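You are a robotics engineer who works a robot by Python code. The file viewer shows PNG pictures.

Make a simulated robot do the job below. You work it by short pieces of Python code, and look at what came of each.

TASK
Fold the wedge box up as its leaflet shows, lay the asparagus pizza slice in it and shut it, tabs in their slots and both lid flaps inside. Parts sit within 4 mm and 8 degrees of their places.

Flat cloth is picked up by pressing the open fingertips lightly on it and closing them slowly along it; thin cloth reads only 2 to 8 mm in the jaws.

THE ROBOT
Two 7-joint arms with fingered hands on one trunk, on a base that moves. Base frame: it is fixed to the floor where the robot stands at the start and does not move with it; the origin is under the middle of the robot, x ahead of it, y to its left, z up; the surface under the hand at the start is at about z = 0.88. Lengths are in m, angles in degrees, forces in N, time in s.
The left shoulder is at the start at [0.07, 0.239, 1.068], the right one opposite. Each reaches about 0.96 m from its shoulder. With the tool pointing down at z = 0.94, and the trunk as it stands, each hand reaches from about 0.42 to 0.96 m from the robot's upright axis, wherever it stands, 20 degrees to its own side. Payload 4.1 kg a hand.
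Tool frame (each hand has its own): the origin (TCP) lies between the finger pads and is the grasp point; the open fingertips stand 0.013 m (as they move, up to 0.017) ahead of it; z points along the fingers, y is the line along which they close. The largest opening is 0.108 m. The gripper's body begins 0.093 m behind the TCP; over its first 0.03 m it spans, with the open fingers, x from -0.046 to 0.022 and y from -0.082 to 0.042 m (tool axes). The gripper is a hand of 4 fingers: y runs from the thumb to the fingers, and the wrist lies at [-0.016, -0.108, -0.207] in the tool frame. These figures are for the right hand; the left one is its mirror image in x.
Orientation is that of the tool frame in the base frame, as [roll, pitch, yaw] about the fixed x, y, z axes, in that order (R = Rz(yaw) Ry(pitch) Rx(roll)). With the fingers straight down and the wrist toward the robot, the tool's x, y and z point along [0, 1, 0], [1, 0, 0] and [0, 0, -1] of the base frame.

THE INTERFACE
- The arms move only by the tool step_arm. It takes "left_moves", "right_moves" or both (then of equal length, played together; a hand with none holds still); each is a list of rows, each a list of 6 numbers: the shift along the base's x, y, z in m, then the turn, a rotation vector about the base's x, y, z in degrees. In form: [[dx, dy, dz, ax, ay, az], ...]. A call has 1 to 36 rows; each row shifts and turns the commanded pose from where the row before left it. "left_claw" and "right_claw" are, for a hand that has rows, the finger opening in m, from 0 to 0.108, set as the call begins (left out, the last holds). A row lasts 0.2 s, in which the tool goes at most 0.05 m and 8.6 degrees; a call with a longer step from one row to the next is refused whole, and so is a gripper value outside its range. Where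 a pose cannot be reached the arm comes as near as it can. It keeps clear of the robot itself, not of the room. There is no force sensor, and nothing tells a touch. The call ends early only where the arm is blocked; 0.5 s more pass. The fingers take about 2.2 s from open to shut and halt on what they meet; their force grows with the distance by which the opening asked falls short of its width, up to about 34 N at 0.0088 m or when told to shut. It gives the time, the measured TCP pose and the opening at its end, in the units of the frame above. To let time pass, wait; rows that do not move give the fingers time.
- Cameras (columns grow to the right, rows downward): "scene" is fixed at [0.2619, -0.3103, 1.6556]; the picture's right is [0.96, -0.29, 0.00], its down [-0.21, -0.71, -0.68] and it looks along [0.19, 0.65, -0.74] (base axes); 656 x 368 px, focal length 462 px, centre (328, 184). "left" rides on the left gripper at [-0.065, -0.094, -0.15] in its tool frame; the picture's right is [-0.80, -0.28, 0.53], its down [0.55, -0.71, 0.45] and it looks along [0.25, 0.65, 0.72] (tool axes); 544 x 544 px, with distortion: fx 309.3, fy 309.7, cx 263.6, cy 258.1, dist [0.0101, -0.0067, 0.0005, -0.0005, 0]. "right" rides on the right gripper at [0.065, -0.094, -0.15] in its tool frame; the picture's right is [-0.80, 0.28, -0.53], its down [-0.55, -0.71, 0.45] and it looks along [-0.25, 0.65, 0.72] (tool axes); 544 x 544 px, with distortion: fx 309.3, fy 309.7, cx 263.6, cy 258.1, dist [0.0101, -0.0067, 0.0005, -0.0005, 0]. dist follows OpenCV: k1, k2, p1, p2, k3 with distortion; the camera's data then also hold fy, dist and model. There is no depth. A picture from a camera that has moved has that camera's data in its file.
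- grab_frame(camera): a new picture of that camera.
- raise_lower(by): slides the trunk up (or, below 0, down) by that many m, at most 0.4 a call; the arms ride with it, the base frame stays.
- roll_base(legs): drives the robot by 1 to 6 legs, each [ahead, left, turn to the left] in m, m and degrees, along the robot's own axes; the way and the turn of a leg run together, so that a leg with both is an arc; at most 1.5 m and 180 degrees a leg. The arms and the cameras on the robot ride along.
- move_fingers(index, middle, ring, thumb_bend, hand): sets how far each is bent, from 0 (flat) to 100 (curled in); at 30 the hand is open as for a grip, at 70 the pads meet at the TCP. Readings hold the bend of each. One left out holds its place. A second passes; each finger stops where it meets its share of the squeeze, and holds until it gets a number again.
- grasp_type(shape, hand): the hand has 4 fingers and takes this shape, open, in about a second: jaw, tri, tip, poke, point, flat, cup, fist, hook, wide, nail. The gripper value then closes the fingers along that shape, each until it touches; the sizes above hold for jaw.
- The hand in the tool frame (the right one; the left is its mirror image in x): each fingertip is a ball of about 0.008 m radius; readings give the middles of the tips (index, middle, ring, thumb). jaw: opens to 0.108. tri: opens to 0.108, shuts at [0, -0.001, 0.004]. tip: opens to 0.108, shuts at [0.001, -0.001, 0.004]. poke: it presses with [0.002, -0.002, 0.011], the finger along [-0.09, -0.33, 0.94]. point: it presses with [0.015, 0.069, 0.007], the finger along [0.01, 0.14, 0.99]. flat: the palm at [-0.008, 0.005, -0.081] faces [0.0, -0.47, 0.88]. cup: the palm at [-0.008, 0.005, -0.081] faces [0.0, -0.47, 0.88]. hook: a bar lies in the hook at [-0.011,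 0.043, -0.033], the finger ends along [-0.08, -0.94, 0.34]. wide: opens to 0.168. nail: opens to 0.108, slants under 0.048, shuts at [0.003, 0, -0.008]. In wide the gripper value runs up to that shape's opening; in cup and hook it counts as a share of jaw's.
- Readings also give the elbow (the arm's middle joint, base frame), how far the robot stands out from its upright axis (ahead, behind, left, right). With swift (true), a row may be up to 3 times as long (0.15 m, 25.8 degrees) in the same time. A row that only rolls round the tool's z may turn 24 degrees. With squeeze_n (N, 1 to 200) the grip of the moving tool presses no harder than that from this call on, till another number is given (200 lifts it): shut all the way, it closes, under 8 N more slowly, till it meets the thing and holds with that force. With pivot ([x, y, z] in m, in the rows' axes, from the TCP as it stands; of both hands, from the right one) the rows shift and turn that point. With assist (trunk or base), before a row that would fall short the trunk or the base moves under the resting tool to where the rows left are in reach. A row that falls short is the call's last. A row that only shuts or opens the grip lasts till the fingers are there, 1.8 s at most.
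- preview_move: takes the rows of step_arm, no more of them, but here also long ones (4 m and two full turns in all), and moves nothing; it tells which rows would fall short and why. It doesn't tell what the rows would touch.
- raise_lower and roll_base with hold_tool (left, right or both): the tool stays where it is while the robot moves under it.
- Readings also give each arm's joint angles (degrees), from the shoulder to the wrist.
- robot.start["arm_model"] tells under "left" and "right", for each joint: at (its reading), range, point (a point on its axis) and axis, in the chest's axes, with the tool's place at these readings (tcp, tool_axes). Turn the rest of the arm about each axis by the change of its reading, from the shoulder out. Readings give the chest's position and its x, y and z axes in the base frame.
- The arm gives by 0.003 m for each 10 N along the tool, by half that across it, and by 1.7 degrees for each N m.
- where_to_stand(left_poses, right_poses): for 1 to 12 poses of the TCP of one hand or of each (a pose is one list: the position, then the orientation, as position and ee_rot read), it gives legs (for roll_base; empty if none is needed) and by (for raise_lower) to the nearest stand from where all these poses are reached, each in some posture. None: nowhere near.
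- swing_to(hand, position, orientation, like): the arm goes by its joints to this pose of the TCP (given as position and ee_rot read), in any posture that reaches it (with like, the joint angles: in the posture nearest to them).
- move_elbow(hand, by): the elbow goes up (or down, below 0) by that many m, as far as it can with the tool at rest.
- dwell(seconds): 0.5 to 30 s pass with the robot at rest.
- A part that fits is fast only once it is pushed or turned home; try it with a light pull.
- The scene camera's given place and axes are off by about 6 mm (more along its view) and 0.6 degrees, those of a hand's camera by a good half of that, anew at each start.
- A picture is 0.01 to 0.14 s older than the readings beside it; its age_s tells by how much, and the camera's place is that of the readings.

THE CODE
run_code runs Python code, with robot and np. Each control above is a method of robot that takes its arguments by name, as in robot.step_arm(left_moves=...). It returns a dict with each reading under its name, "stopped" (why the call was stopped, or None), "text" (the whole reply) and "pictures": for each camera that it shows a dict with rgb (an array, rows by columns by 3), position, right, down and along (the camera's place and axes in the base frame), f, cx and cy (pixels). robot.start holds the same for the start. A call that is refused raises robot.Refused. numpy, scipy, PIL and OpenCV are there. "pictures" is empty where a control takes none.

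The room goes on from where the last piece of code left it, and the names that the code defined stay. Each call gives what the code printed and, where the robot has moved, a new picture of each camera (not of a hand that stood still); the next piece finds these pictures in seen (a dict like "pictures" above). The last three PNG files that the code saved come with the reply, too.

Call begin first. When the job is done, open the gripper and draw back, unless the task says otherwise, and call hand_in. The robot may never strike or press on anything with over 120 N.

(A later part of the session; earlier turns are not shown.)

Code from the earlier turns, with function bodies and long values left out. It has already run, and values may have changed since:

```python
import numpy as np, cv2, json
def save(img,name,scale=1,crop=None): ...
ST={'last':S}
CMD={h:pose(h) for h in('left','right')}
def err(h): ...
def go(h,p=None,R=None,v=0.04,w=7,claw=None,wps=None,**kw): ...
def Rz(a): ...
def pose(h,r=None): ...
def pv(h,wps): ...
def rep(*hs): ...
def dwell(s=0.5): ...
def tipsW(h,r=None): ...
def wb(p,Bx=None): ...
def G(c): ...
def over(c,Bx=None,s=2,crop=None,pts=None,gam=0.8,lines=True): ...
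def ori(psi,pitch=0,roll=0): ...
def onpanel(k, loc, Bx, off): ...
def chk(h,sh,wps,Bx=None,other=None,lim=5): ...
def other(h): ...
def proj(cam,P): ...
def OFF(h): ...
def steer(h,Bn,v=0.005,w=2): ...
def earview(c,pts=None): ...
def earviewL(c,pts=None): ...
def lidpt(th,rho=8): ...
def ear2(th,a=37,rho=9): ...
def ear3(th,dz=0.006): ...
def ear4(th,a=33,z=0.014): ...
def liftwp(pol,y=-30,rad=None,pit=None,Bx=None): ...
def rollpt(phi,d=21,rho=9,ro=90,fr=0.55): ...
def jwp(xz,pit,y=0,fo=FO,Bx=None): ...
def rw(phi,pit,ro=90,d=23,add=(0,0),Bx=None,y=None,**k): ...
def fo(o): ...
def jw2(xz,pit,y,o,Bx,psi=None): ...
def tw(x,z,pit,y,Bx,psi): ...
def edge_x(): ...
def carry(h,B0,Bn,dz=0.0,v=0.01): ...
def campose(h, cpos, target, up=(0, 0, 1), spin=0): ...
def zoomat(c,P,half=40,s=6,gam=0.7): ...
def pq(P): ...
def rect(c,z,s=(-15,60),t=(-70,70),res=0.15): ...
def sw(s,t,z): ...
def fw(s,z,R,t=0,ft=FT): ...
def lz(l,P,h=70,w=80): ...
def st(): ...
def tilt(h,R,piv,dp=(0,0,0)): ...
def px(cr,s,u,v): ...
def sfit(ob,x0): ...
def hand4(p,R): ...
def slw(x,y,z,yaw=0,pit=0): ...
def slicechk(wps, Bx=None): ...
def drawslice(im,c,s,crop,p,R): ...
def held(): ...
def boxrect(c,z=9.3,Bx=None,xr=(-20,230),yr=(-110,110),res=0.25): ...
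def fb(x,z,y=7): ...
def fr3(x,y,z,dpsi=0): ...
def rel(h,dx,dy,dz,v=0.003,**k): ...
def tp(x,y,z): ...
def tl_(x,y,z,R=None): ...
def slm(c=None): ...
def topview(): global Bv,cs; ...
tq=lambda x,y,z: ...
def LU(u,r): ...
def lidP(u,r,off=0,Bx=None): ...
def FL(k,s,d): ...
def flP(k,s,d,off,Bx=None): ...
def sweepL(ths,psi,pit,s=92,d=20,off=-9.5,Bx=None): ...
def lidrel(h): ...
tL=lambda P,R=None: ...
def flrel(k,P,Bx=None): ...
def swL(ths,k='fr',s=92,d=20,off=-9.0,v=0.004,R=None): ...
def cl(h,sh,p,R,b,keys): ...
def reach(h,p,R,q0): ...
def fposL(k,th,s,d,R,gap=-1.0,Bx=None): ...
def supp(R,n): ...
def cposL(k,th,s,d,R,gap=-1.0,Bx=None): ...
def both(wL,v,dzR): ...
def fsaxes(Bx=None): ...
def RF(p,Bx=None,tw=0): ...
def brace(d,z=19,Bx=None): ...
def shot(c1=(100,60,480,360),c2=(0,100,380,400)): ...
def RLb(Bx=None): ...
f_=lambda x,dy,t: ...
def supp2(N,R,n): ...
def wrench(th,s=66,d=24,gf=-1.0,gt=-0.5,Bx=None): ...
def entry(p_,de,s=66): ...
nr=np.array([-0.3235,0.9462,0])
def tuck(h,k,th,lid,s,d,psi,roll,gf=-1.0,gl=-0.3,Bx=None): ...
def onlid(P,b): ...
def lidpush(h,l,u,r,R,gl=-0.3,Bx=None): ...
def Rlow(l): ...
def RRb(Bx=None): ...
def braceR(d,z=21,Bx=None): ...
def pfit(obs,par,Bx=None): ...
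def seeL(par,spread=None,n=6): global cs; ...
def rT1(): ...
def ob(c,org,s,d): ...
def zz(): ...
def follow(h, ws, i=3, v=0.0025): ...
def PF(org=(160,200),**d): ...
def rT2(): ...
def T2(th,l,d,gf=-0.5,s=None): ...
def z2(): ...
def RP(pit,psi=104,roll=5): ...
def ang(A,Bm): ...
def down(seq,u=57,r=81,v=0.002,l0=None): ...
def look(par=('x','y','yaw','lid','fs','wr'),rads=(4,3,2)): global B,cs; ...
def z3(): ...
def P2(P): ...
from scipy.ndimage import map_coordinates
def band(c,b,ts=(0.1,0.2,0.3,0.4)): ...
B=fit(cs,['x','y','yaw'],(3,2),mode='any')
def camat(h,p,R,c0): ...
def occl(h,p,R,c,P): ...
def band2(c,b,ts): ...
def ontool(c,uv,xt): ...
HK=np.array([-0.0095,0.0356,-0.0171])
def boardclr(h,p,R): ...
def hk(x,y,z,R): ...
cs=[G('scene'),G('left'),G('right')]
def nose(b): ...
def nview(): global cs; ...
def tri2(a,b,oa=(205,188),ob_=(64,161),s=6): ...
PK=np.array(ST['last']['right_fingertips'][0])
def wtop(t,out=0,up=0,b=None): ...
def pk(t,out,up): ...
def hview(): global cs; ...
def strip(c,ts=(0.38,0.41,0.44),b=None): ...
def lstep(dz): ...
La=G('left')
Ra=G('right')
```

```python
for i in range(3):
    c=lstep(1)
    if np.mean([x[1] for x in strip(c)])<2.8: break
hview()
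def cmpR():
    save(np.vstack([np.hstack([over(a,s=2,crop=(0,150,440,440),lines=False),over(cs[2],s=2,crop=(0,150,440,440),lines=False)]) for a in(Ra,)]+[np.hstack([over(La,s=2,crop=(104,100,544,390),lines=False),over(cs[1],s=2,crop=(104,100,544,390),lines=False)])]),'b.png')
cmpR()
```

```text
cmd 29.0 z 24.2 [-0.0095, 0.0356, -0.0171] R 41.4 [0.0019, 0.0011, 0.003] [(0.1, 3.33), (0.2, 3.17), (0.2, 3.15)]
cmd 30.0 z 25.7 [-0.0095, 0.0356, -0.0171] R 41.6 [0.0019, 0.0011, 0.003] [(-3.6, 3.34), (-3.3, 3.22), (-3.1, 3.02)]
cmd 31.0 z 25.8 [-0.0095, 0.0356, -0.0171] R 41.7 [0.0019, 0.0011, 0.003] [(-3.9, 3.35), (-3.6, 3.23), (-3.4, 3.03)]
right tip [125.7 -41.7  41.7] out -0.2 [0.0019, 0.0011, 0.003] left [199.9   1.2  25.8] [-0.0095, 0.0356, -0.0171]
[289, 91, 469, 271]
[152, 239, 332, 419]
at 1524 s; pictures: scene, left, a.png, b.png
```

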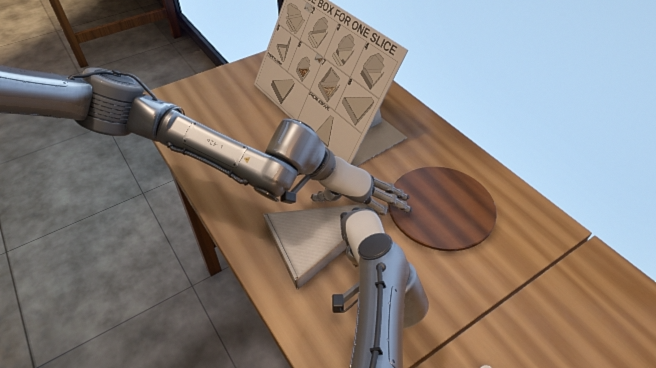

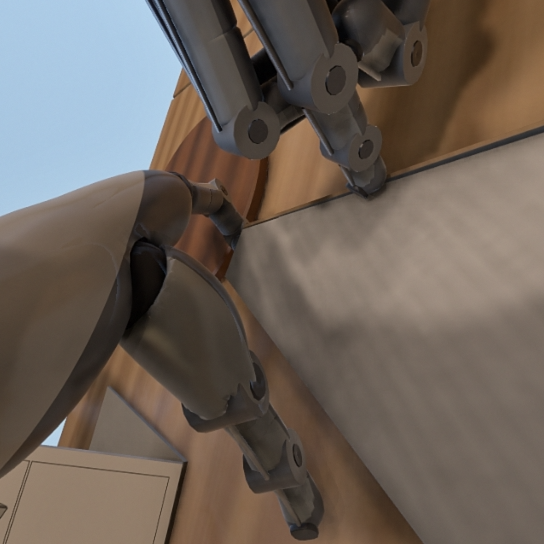

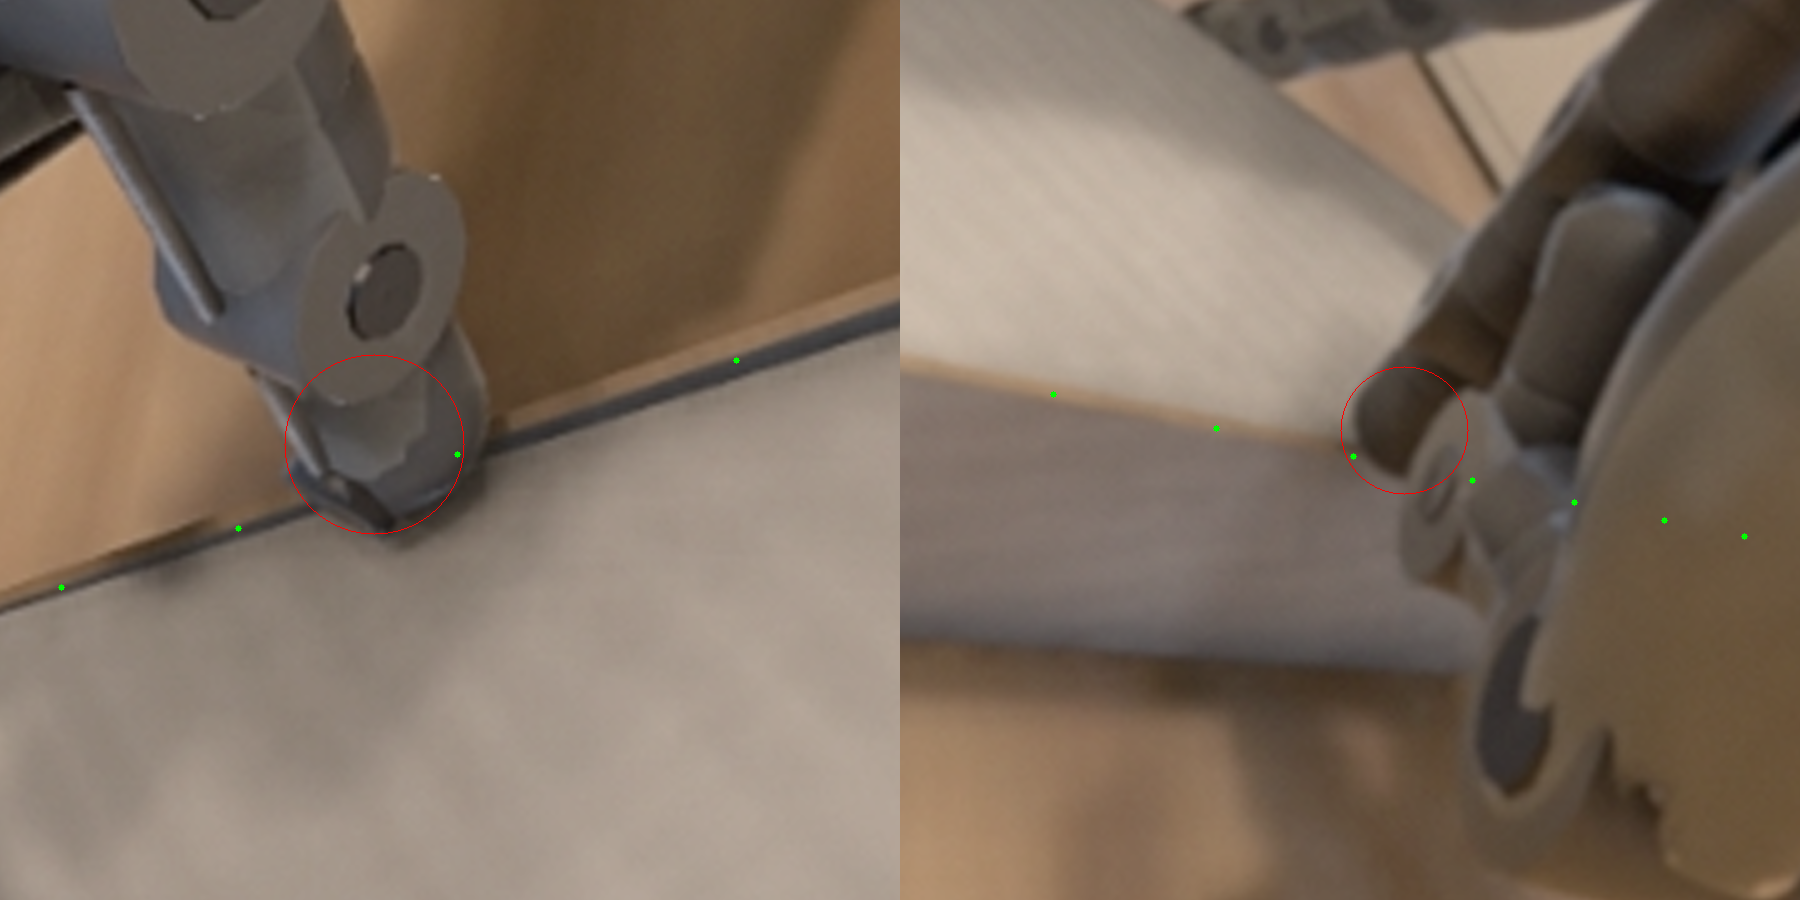

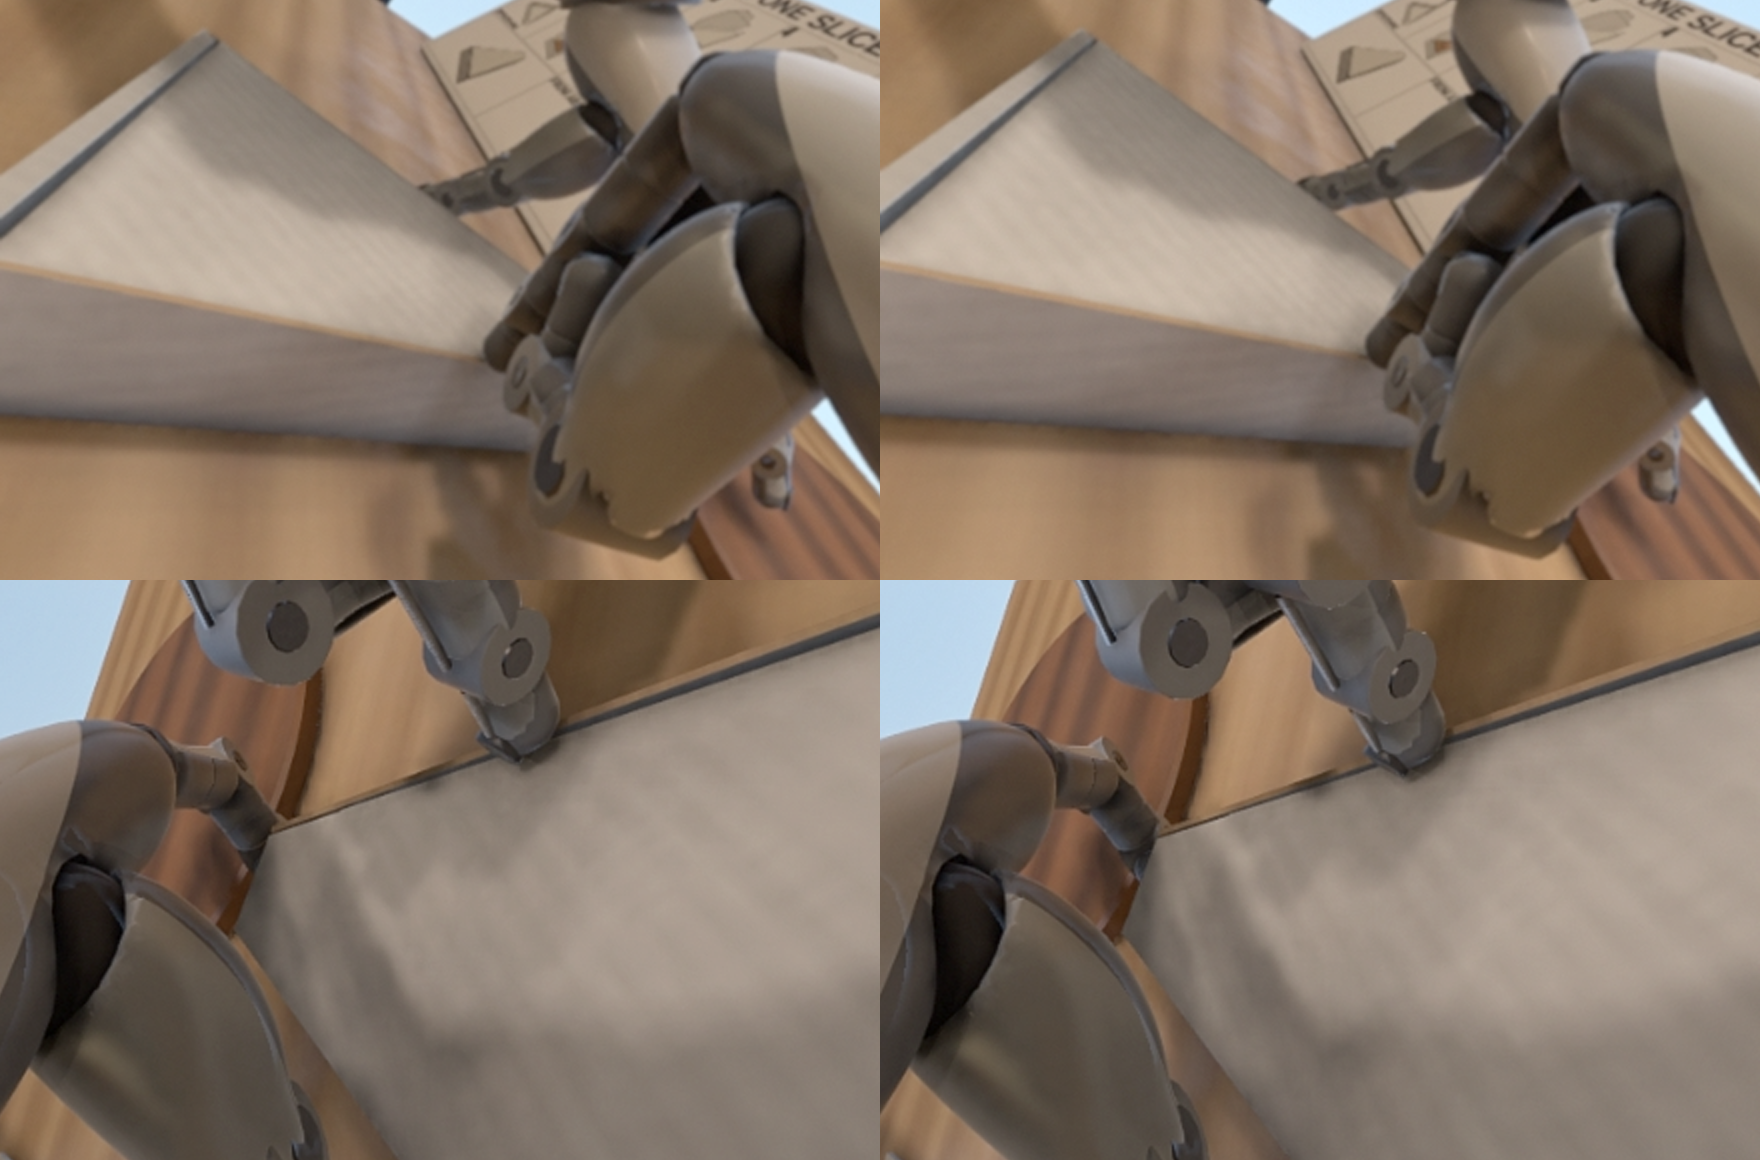

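```python
rel('left',0,0,-4.5,v=0.0015);dwell(0.5)
rel('right',0,0,6,v=0.003)
RQ=Rz(B['yaw'])@ori(85,-48,0)
w=[tilt('right',RQ,PK,Rz(B['yaw'])@(-nr*0.003))]
print(pv('right',w),chk('right','poke',w,None,other('right'),25))
print(strip(G('left')))
```

```text
every row is in reach {'idx-wr': 3.0, 'idx-lid': 5.0, 'idx-fs': 5.0, 'idx-other.palm': 35.0, 'curl-other.palm': 38.0, 'th-wr': 23.0}
[(-0.0, 3.33), (0.1, 3.14), (0.3, 3.07)]
at 1526 s; pictures: scene, right, left
```

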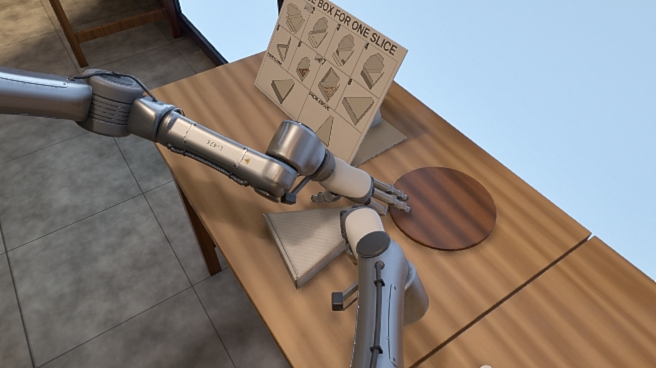

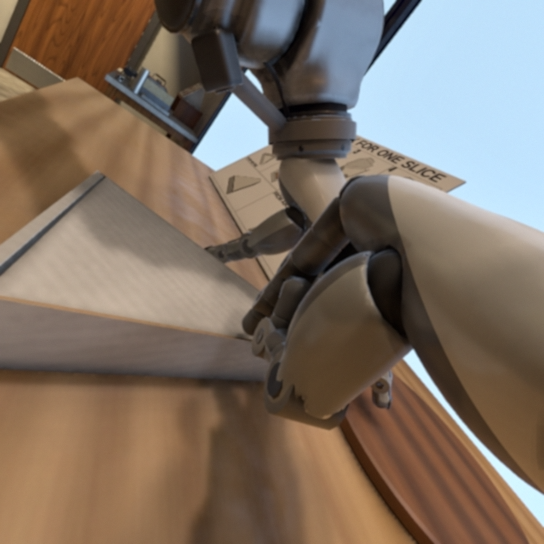

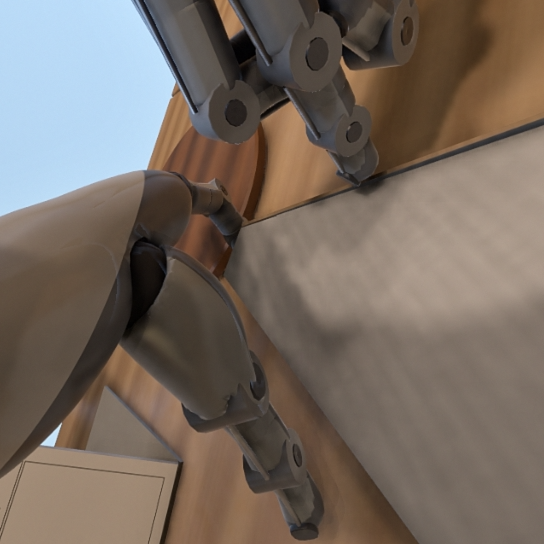

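```python
w=[tilt('right',RQ,PK,Rz(B['yaw'])@(-nr*0.003)+[0,0,0.002])]
go('right',wps=w,v=0.005,w=1.5);dwell(1);rep('right');hview()
```

```text
right [210.3 -63.3  50.6] [132.1   0.2 165.9] open 0.0002 err [ 1.  -0.4 -0.4] [-0.1 -0.2 -0.3] q [37.1, 30.9, -38.7, 66.9, 136.1, -48.5, -95.0]
right tip [122.8 -46.7  48.7] out 3.6 [0.0036, 0.0001, 0.003] left [200.    2.7  21.5] [-0.0095, 0.0356, -0.0171]
[289, 83, 469, 263]
[147, 246, 327, 426]
at 1530 s; pictures: scene, right, a.png
```

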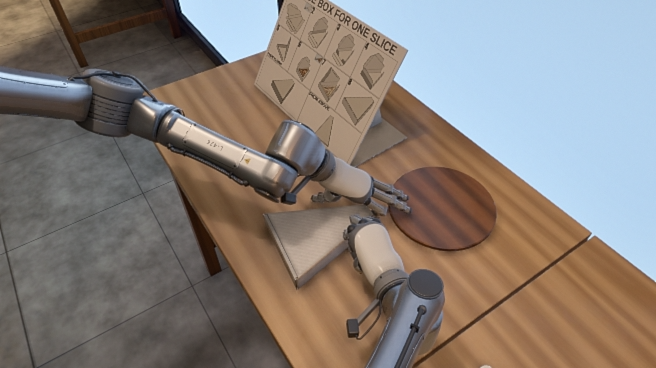

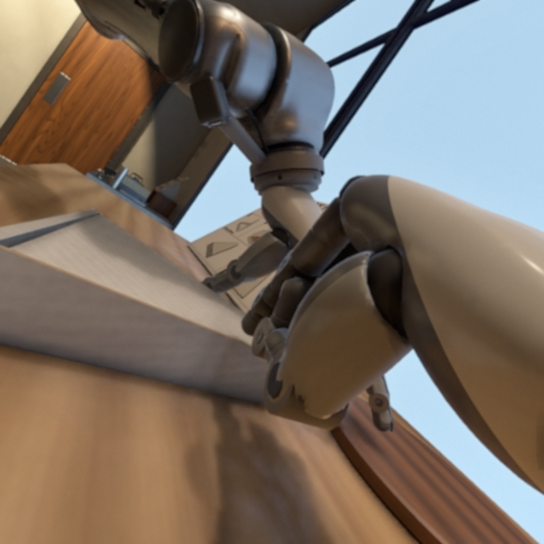

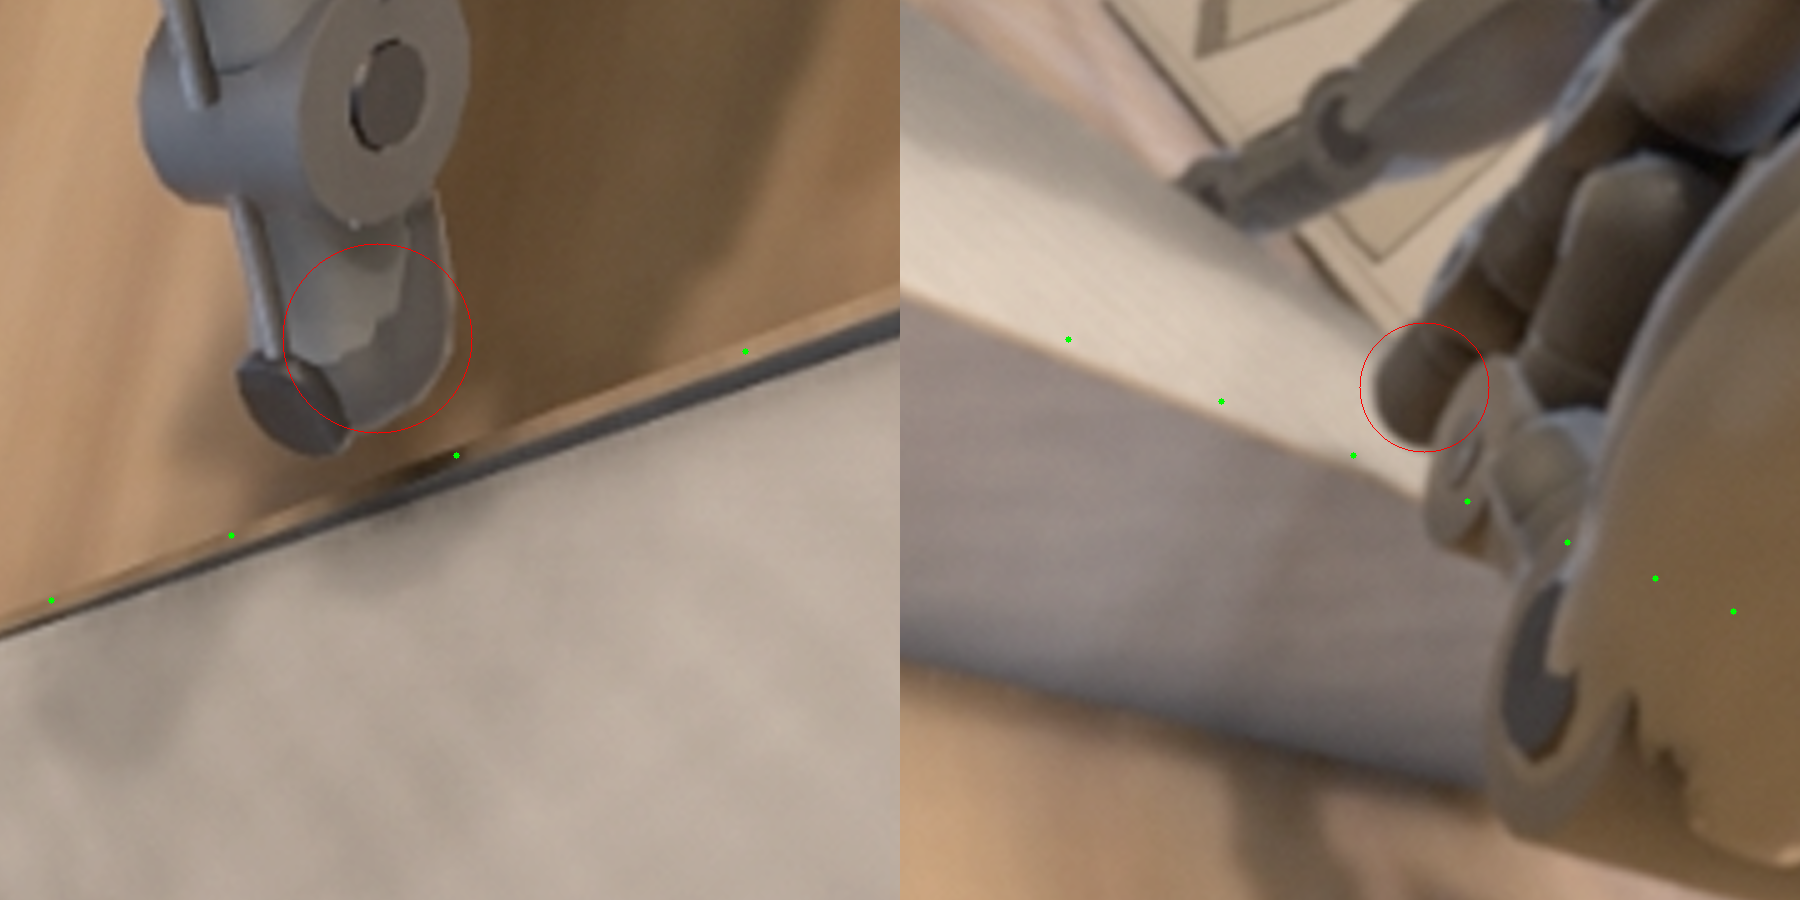

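```python
rel('right',0,0,-5,v=0.0015);dwell(0.8);print(np.round(wb(tipsW('right')[0]),1),err('right'),ST['last']['right_fingertips'][0])
hview();a1=cs
rel('right',0,0,-2,v=0.001);dwell(0.8);print(np.round(wb(tipsW('right')[0]),1),err('right'),ST['last']['right_fingertips'][0])
hview()
save(np.hstack([over(a1[1],s=8,crop=(320,140,430,220),lines=False),over(cs[1],s=8,crop=(320,140,430,220),lines=False)]),'b.png');print(strip(cs[1]))
```

```text
[123.5 -45.5  44.7] (array([1.9, 0.7, 0.6]), array([-0.1, -0.2, -0.3])) [0.0036, 0.0001, 0.003]
right tip [123.5 -45.5  44.7] out 2.7 [0.0036, 0.0001, 0.003] left [200.    2.7  21.5] [-0.0095, 0.0356, -0.0171]
[289, 83, 469, 263]
[149, 242, 329, 422]
[123.6 -44.9  43.8] (array([2. , 1.2, 1.7]), array([-0.1, -0.2, -0.3])) [0.0036, 0.0001, 0.003]
right tip [123.6 -44.9  43.8] out 2.1 [0.0036, 0.0001, 0.003] left [200.    2.7  21.5] [-0.0095, 0.0356, -0.0171]
[289, 83, 469, 263]
[152, 240, 332, 420]
[(-0.2, 3.24), (-0.2, 3.19), (-0.0, 3.08)]
at 1533 s; pictures: scene, right, a.png, b.png
```

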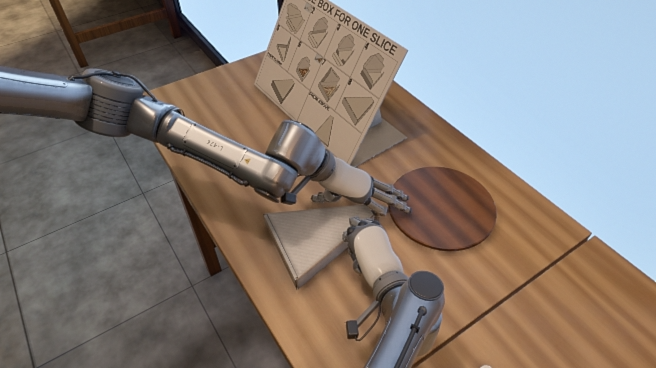

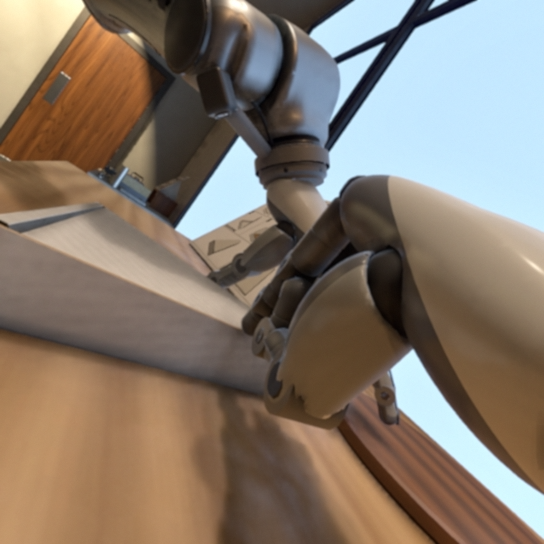

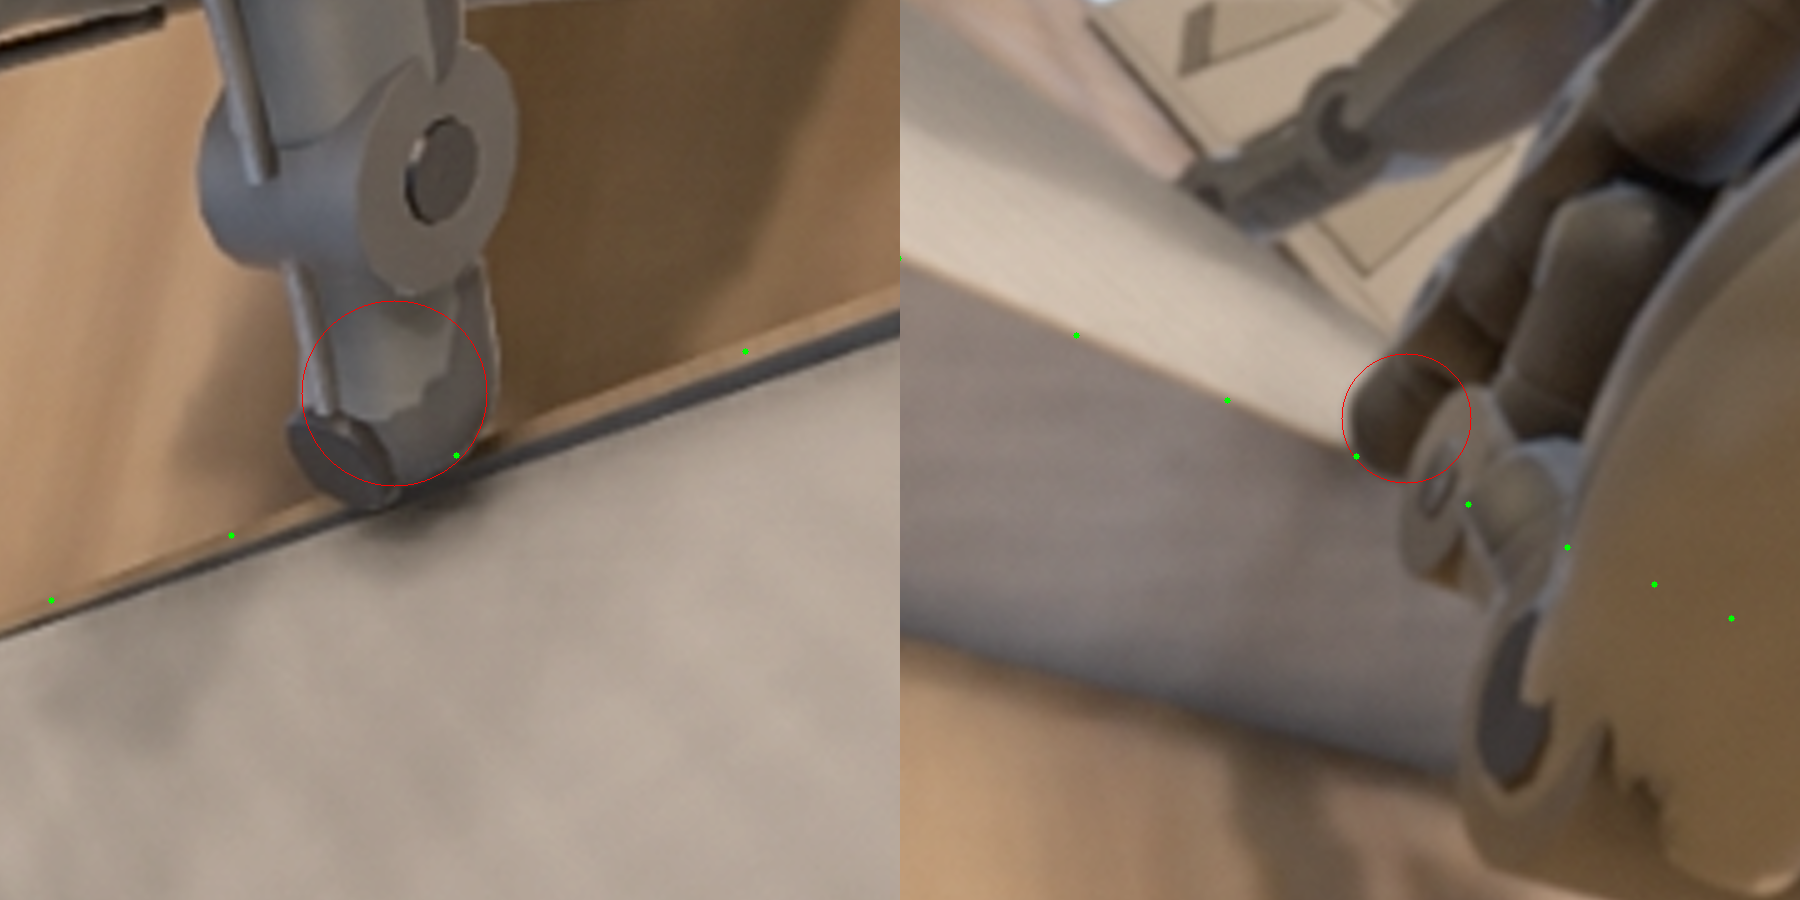

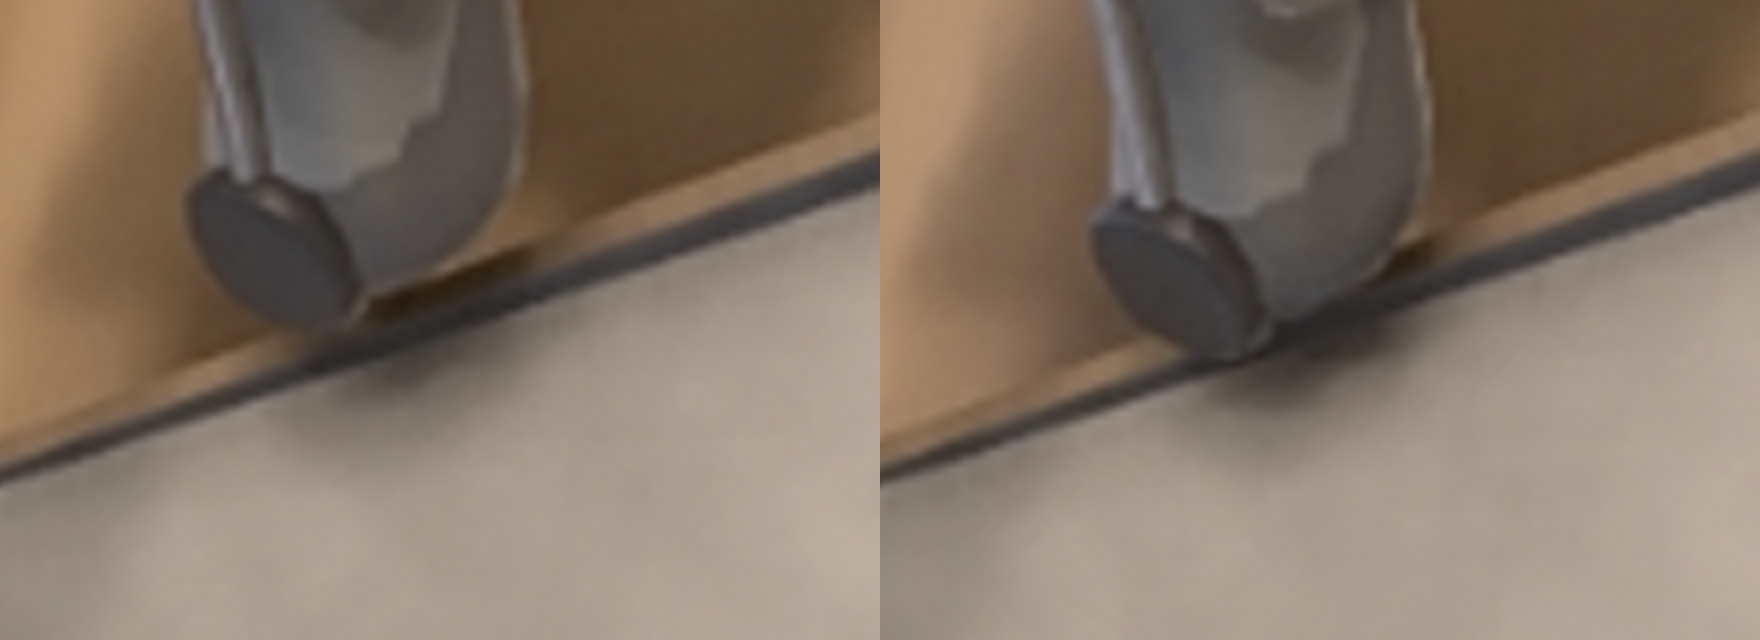

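```python
rel('right',0,0,-1.5,v=0.001);dwell(0.6);print(np.round(wb(tipsW('right')[0]),1),err('right'),ST['last']['right_fingertips'][0])
La=G('left');Ra=G('right');print(strip(La))
for dz in(2,1,1,1):
    c=lstep(dz)
    if np.mean([x[1] for x in strip(c)])<2.8: break
hview()
save(np.hstack([over(La,s=8,crop=(320,140,430,220),lines=False),over(cs[1],s=8,crop=(320,140,430,220),lines=False)]),'c.png');cmpR()
```

```text
[124.9 -44.7  43.4] (array([1.5, 0.4, 2.4]), array([-0.1, -0.2, -0.3])) [0.0019, 0.0013, 0.0037]
[(-0.4, 3.29), (-0.3, 3.14), (-0.1, 3.08)]
cmd 28.5 z 25.1 [-0.0095, 0.0356, -0.0171] R 43.0 [0.0024, 0.001, 0.0041] [(-0.1, 3.3), (-0.0, 3.15), (0.2, 3.07)]
cmd 29.5 z 25.5 [-0.0095, 0.0356, -0.0171] R 41.9 [0.0032, -0.0019, 0.0025] [(2.6, 3.22), (2.6, 3.1), (2.7, 3.03)]
cmd 30.5 z 28.2 [-0.0095, 0.0356, -0.0171] R 43.8 [0.0011, 0.004, 0.0057] [(4.1, 3.21), (4.0, 3.15), (4.0, 2.89)]
cmd 31.5 z 27.4 [-0.0095, 0.0356, -0.0171] R 42.2 [0.0031, -0.0015, 0.0026] [(5.1, 3.23), (5.0, 3.11), (5.0, 2.91)]
right tip [123.8 -47.4  42.2] out 4.6 [0.0031, -0.0015, 0.0026] left [200.1   2.2  27.4] [-0.0095, 0.0356, -0.0171]
[292, 86, 472, 266]
[154, 237, 334, 417]
at 1539 s; pictures: scene, left, a.png, c.png, b.png
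```

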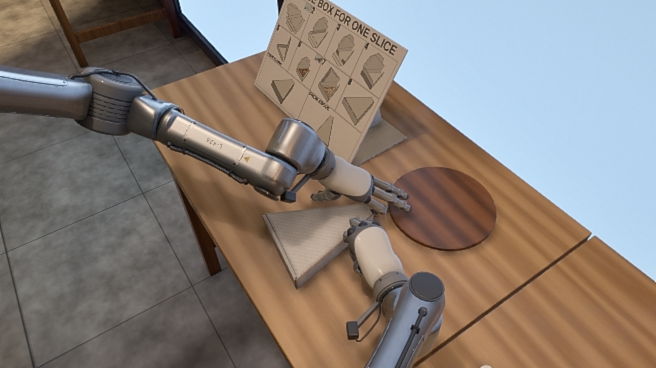

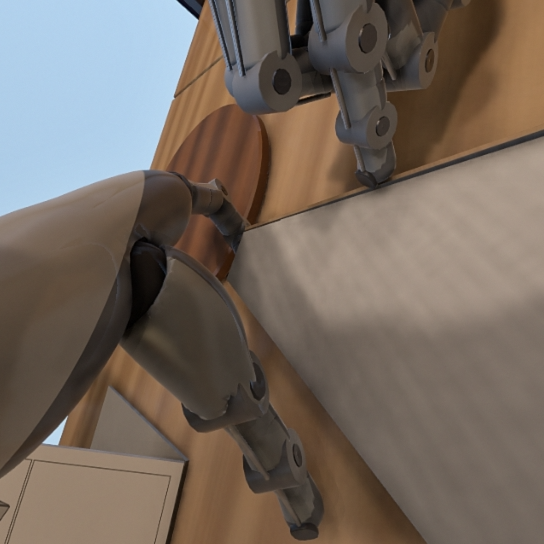

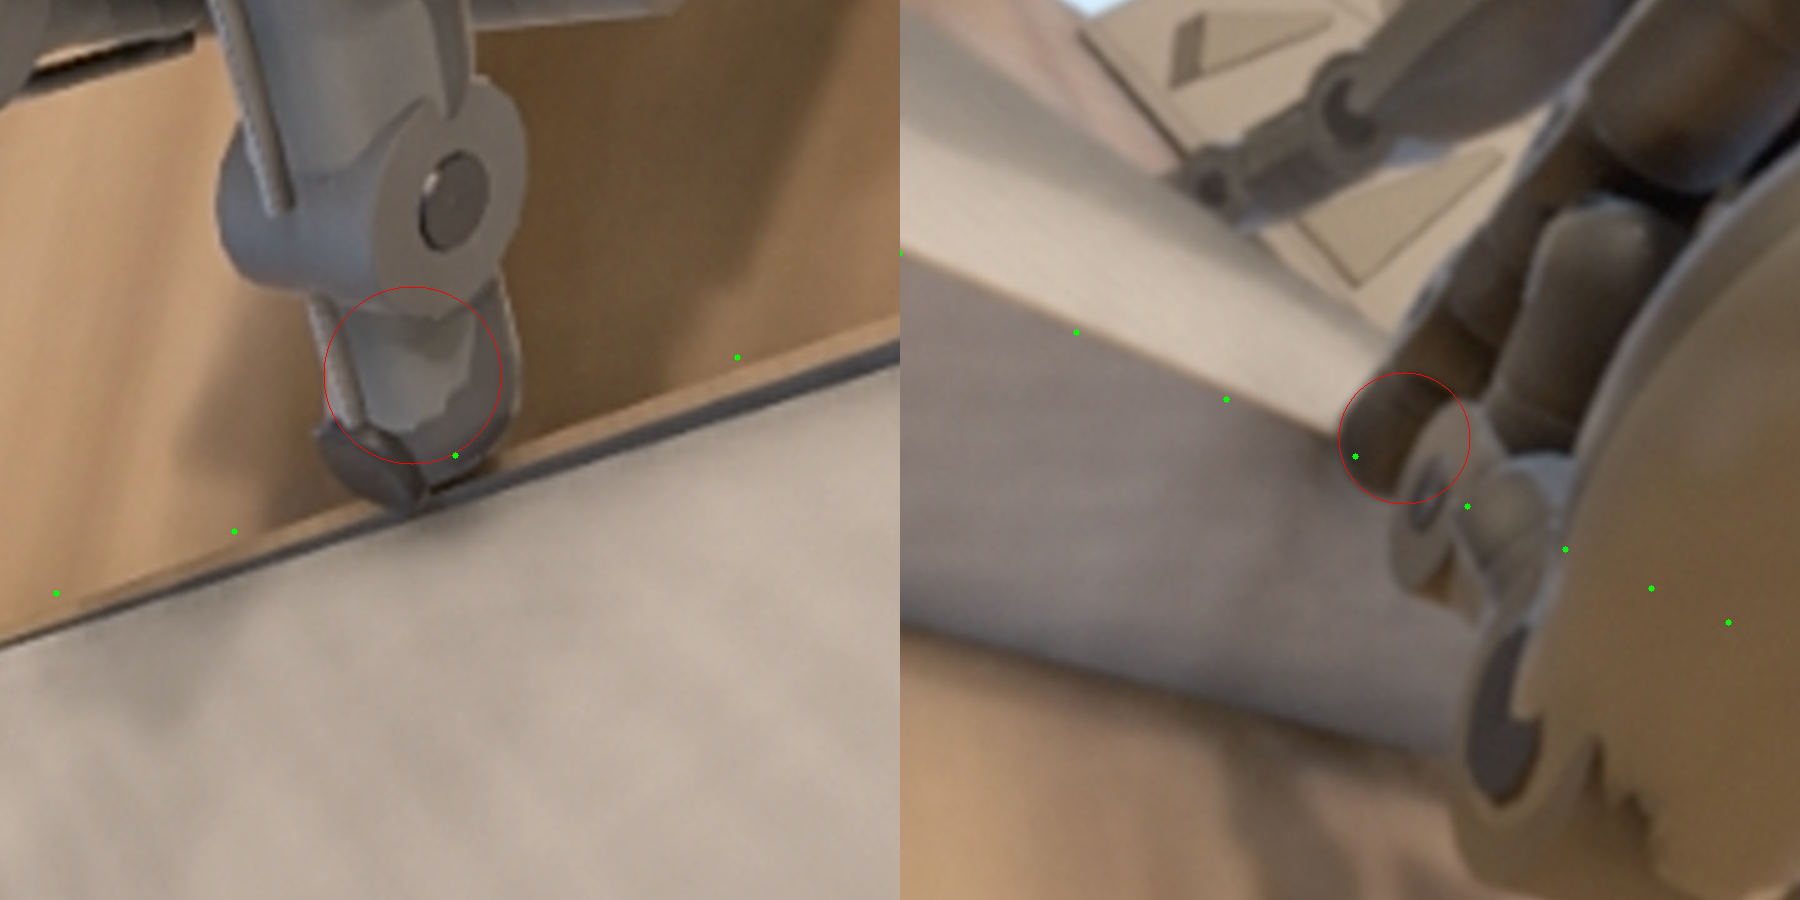

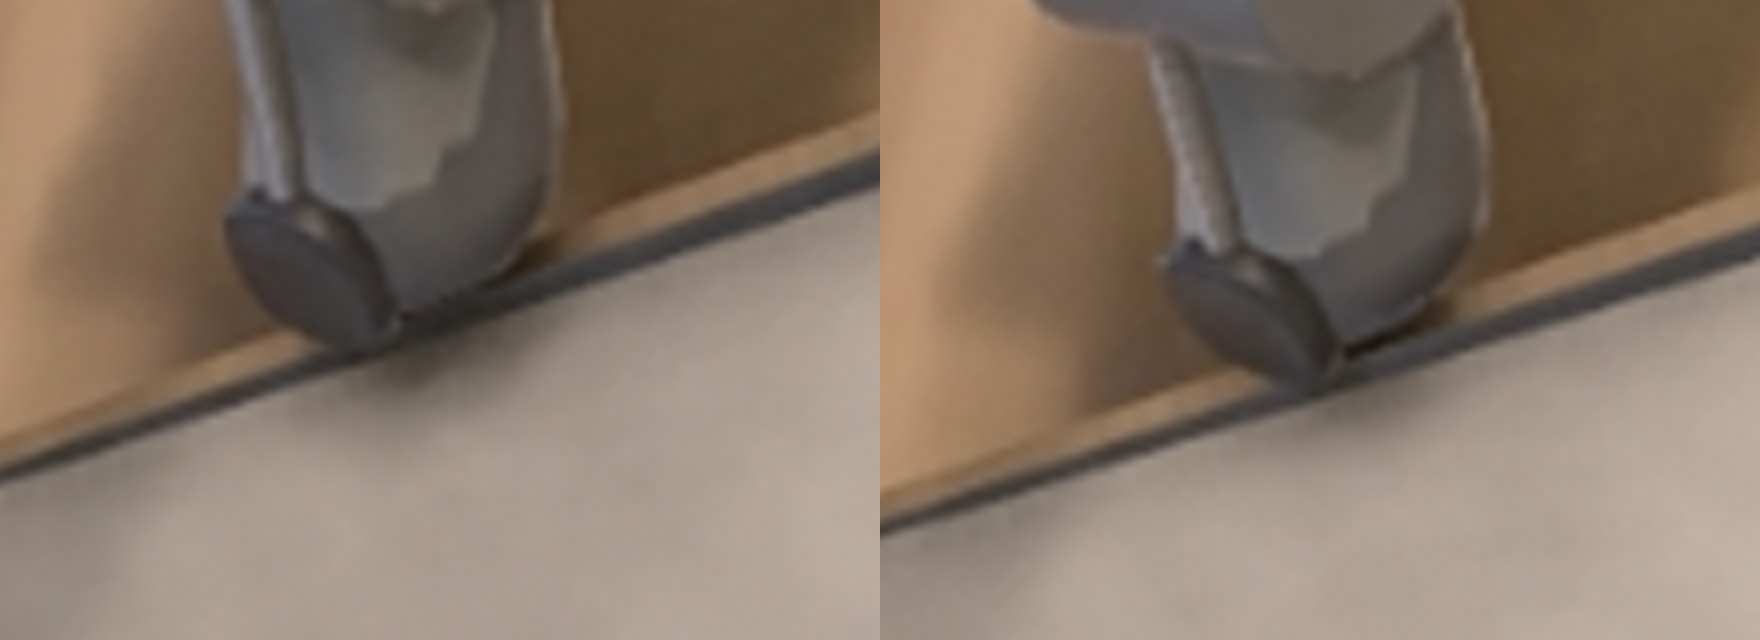

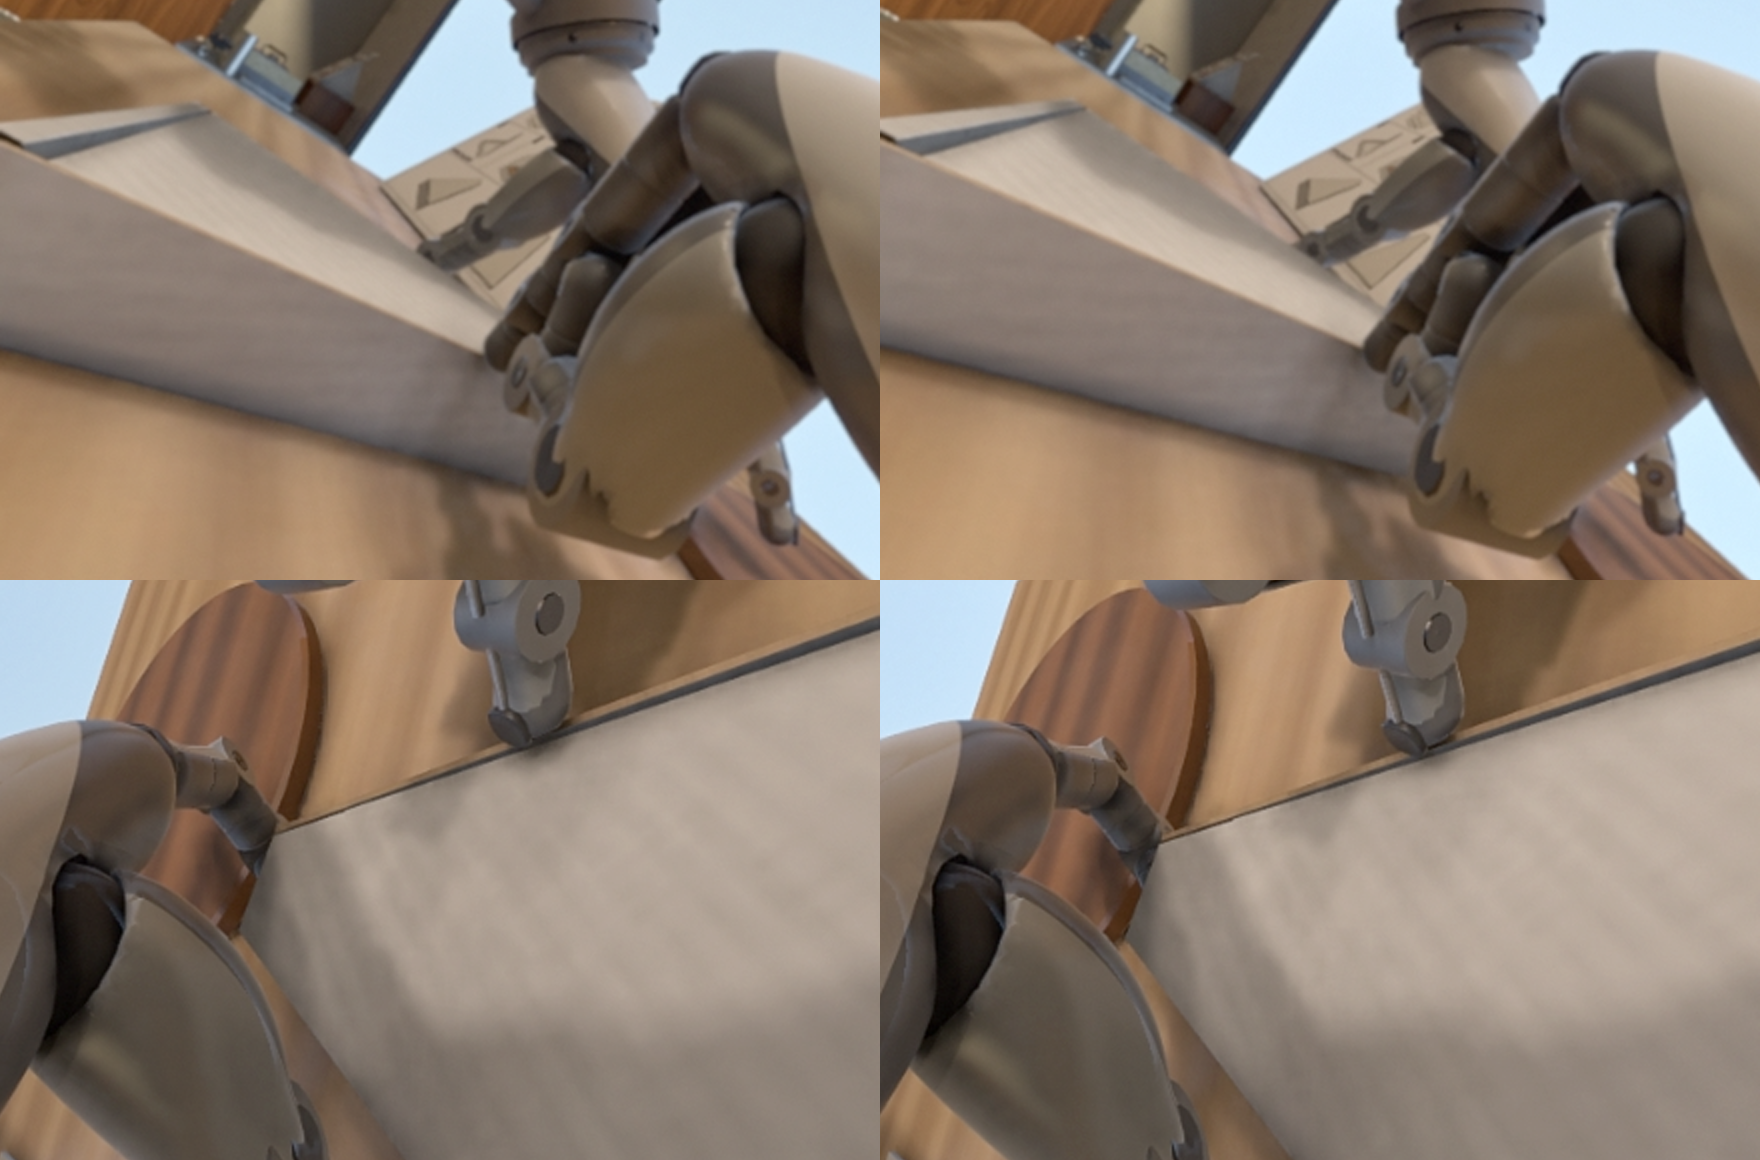

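```python
ims=[]
for dz in(1,1):
    c=lstep(dz);ims.append(over(c,s=8,crop=(325,145,435,225),lines=False))
    if np.mean([x[1] for x in strip(c)])<2.8: break
hview()
save(np.hstack(ims),'c.png');cmpR()
```

```text
cmd 32.5 z 28.1 [-0.0095, 0.0356, -0.0171] R 43.2 [0.0021, 0.0006, 0.003] [(4.2, 3.29), (4.2, 3.17), (4.2, 3.08)]
cmd 33.5 z 29.8 [-0.0095, 0.0356, -0.0171] R 43.4 [0.0023, 0.0014, 0.0038] [(3.1, 3.33), (3.1, 3.14), (3.3, 2.99)]
right tip [124.6 -44.7  43.4] out 2.3 [0.0023, 0.0014, 0.0038] left [201.1   0.7  29.8] [-0.0095, 0.0356, -0.0171]
[296, 92, 476, 272]
[154, 237, 334, 417]
at 1542 s; pictures: scene, a.png, c.png, b.png
```

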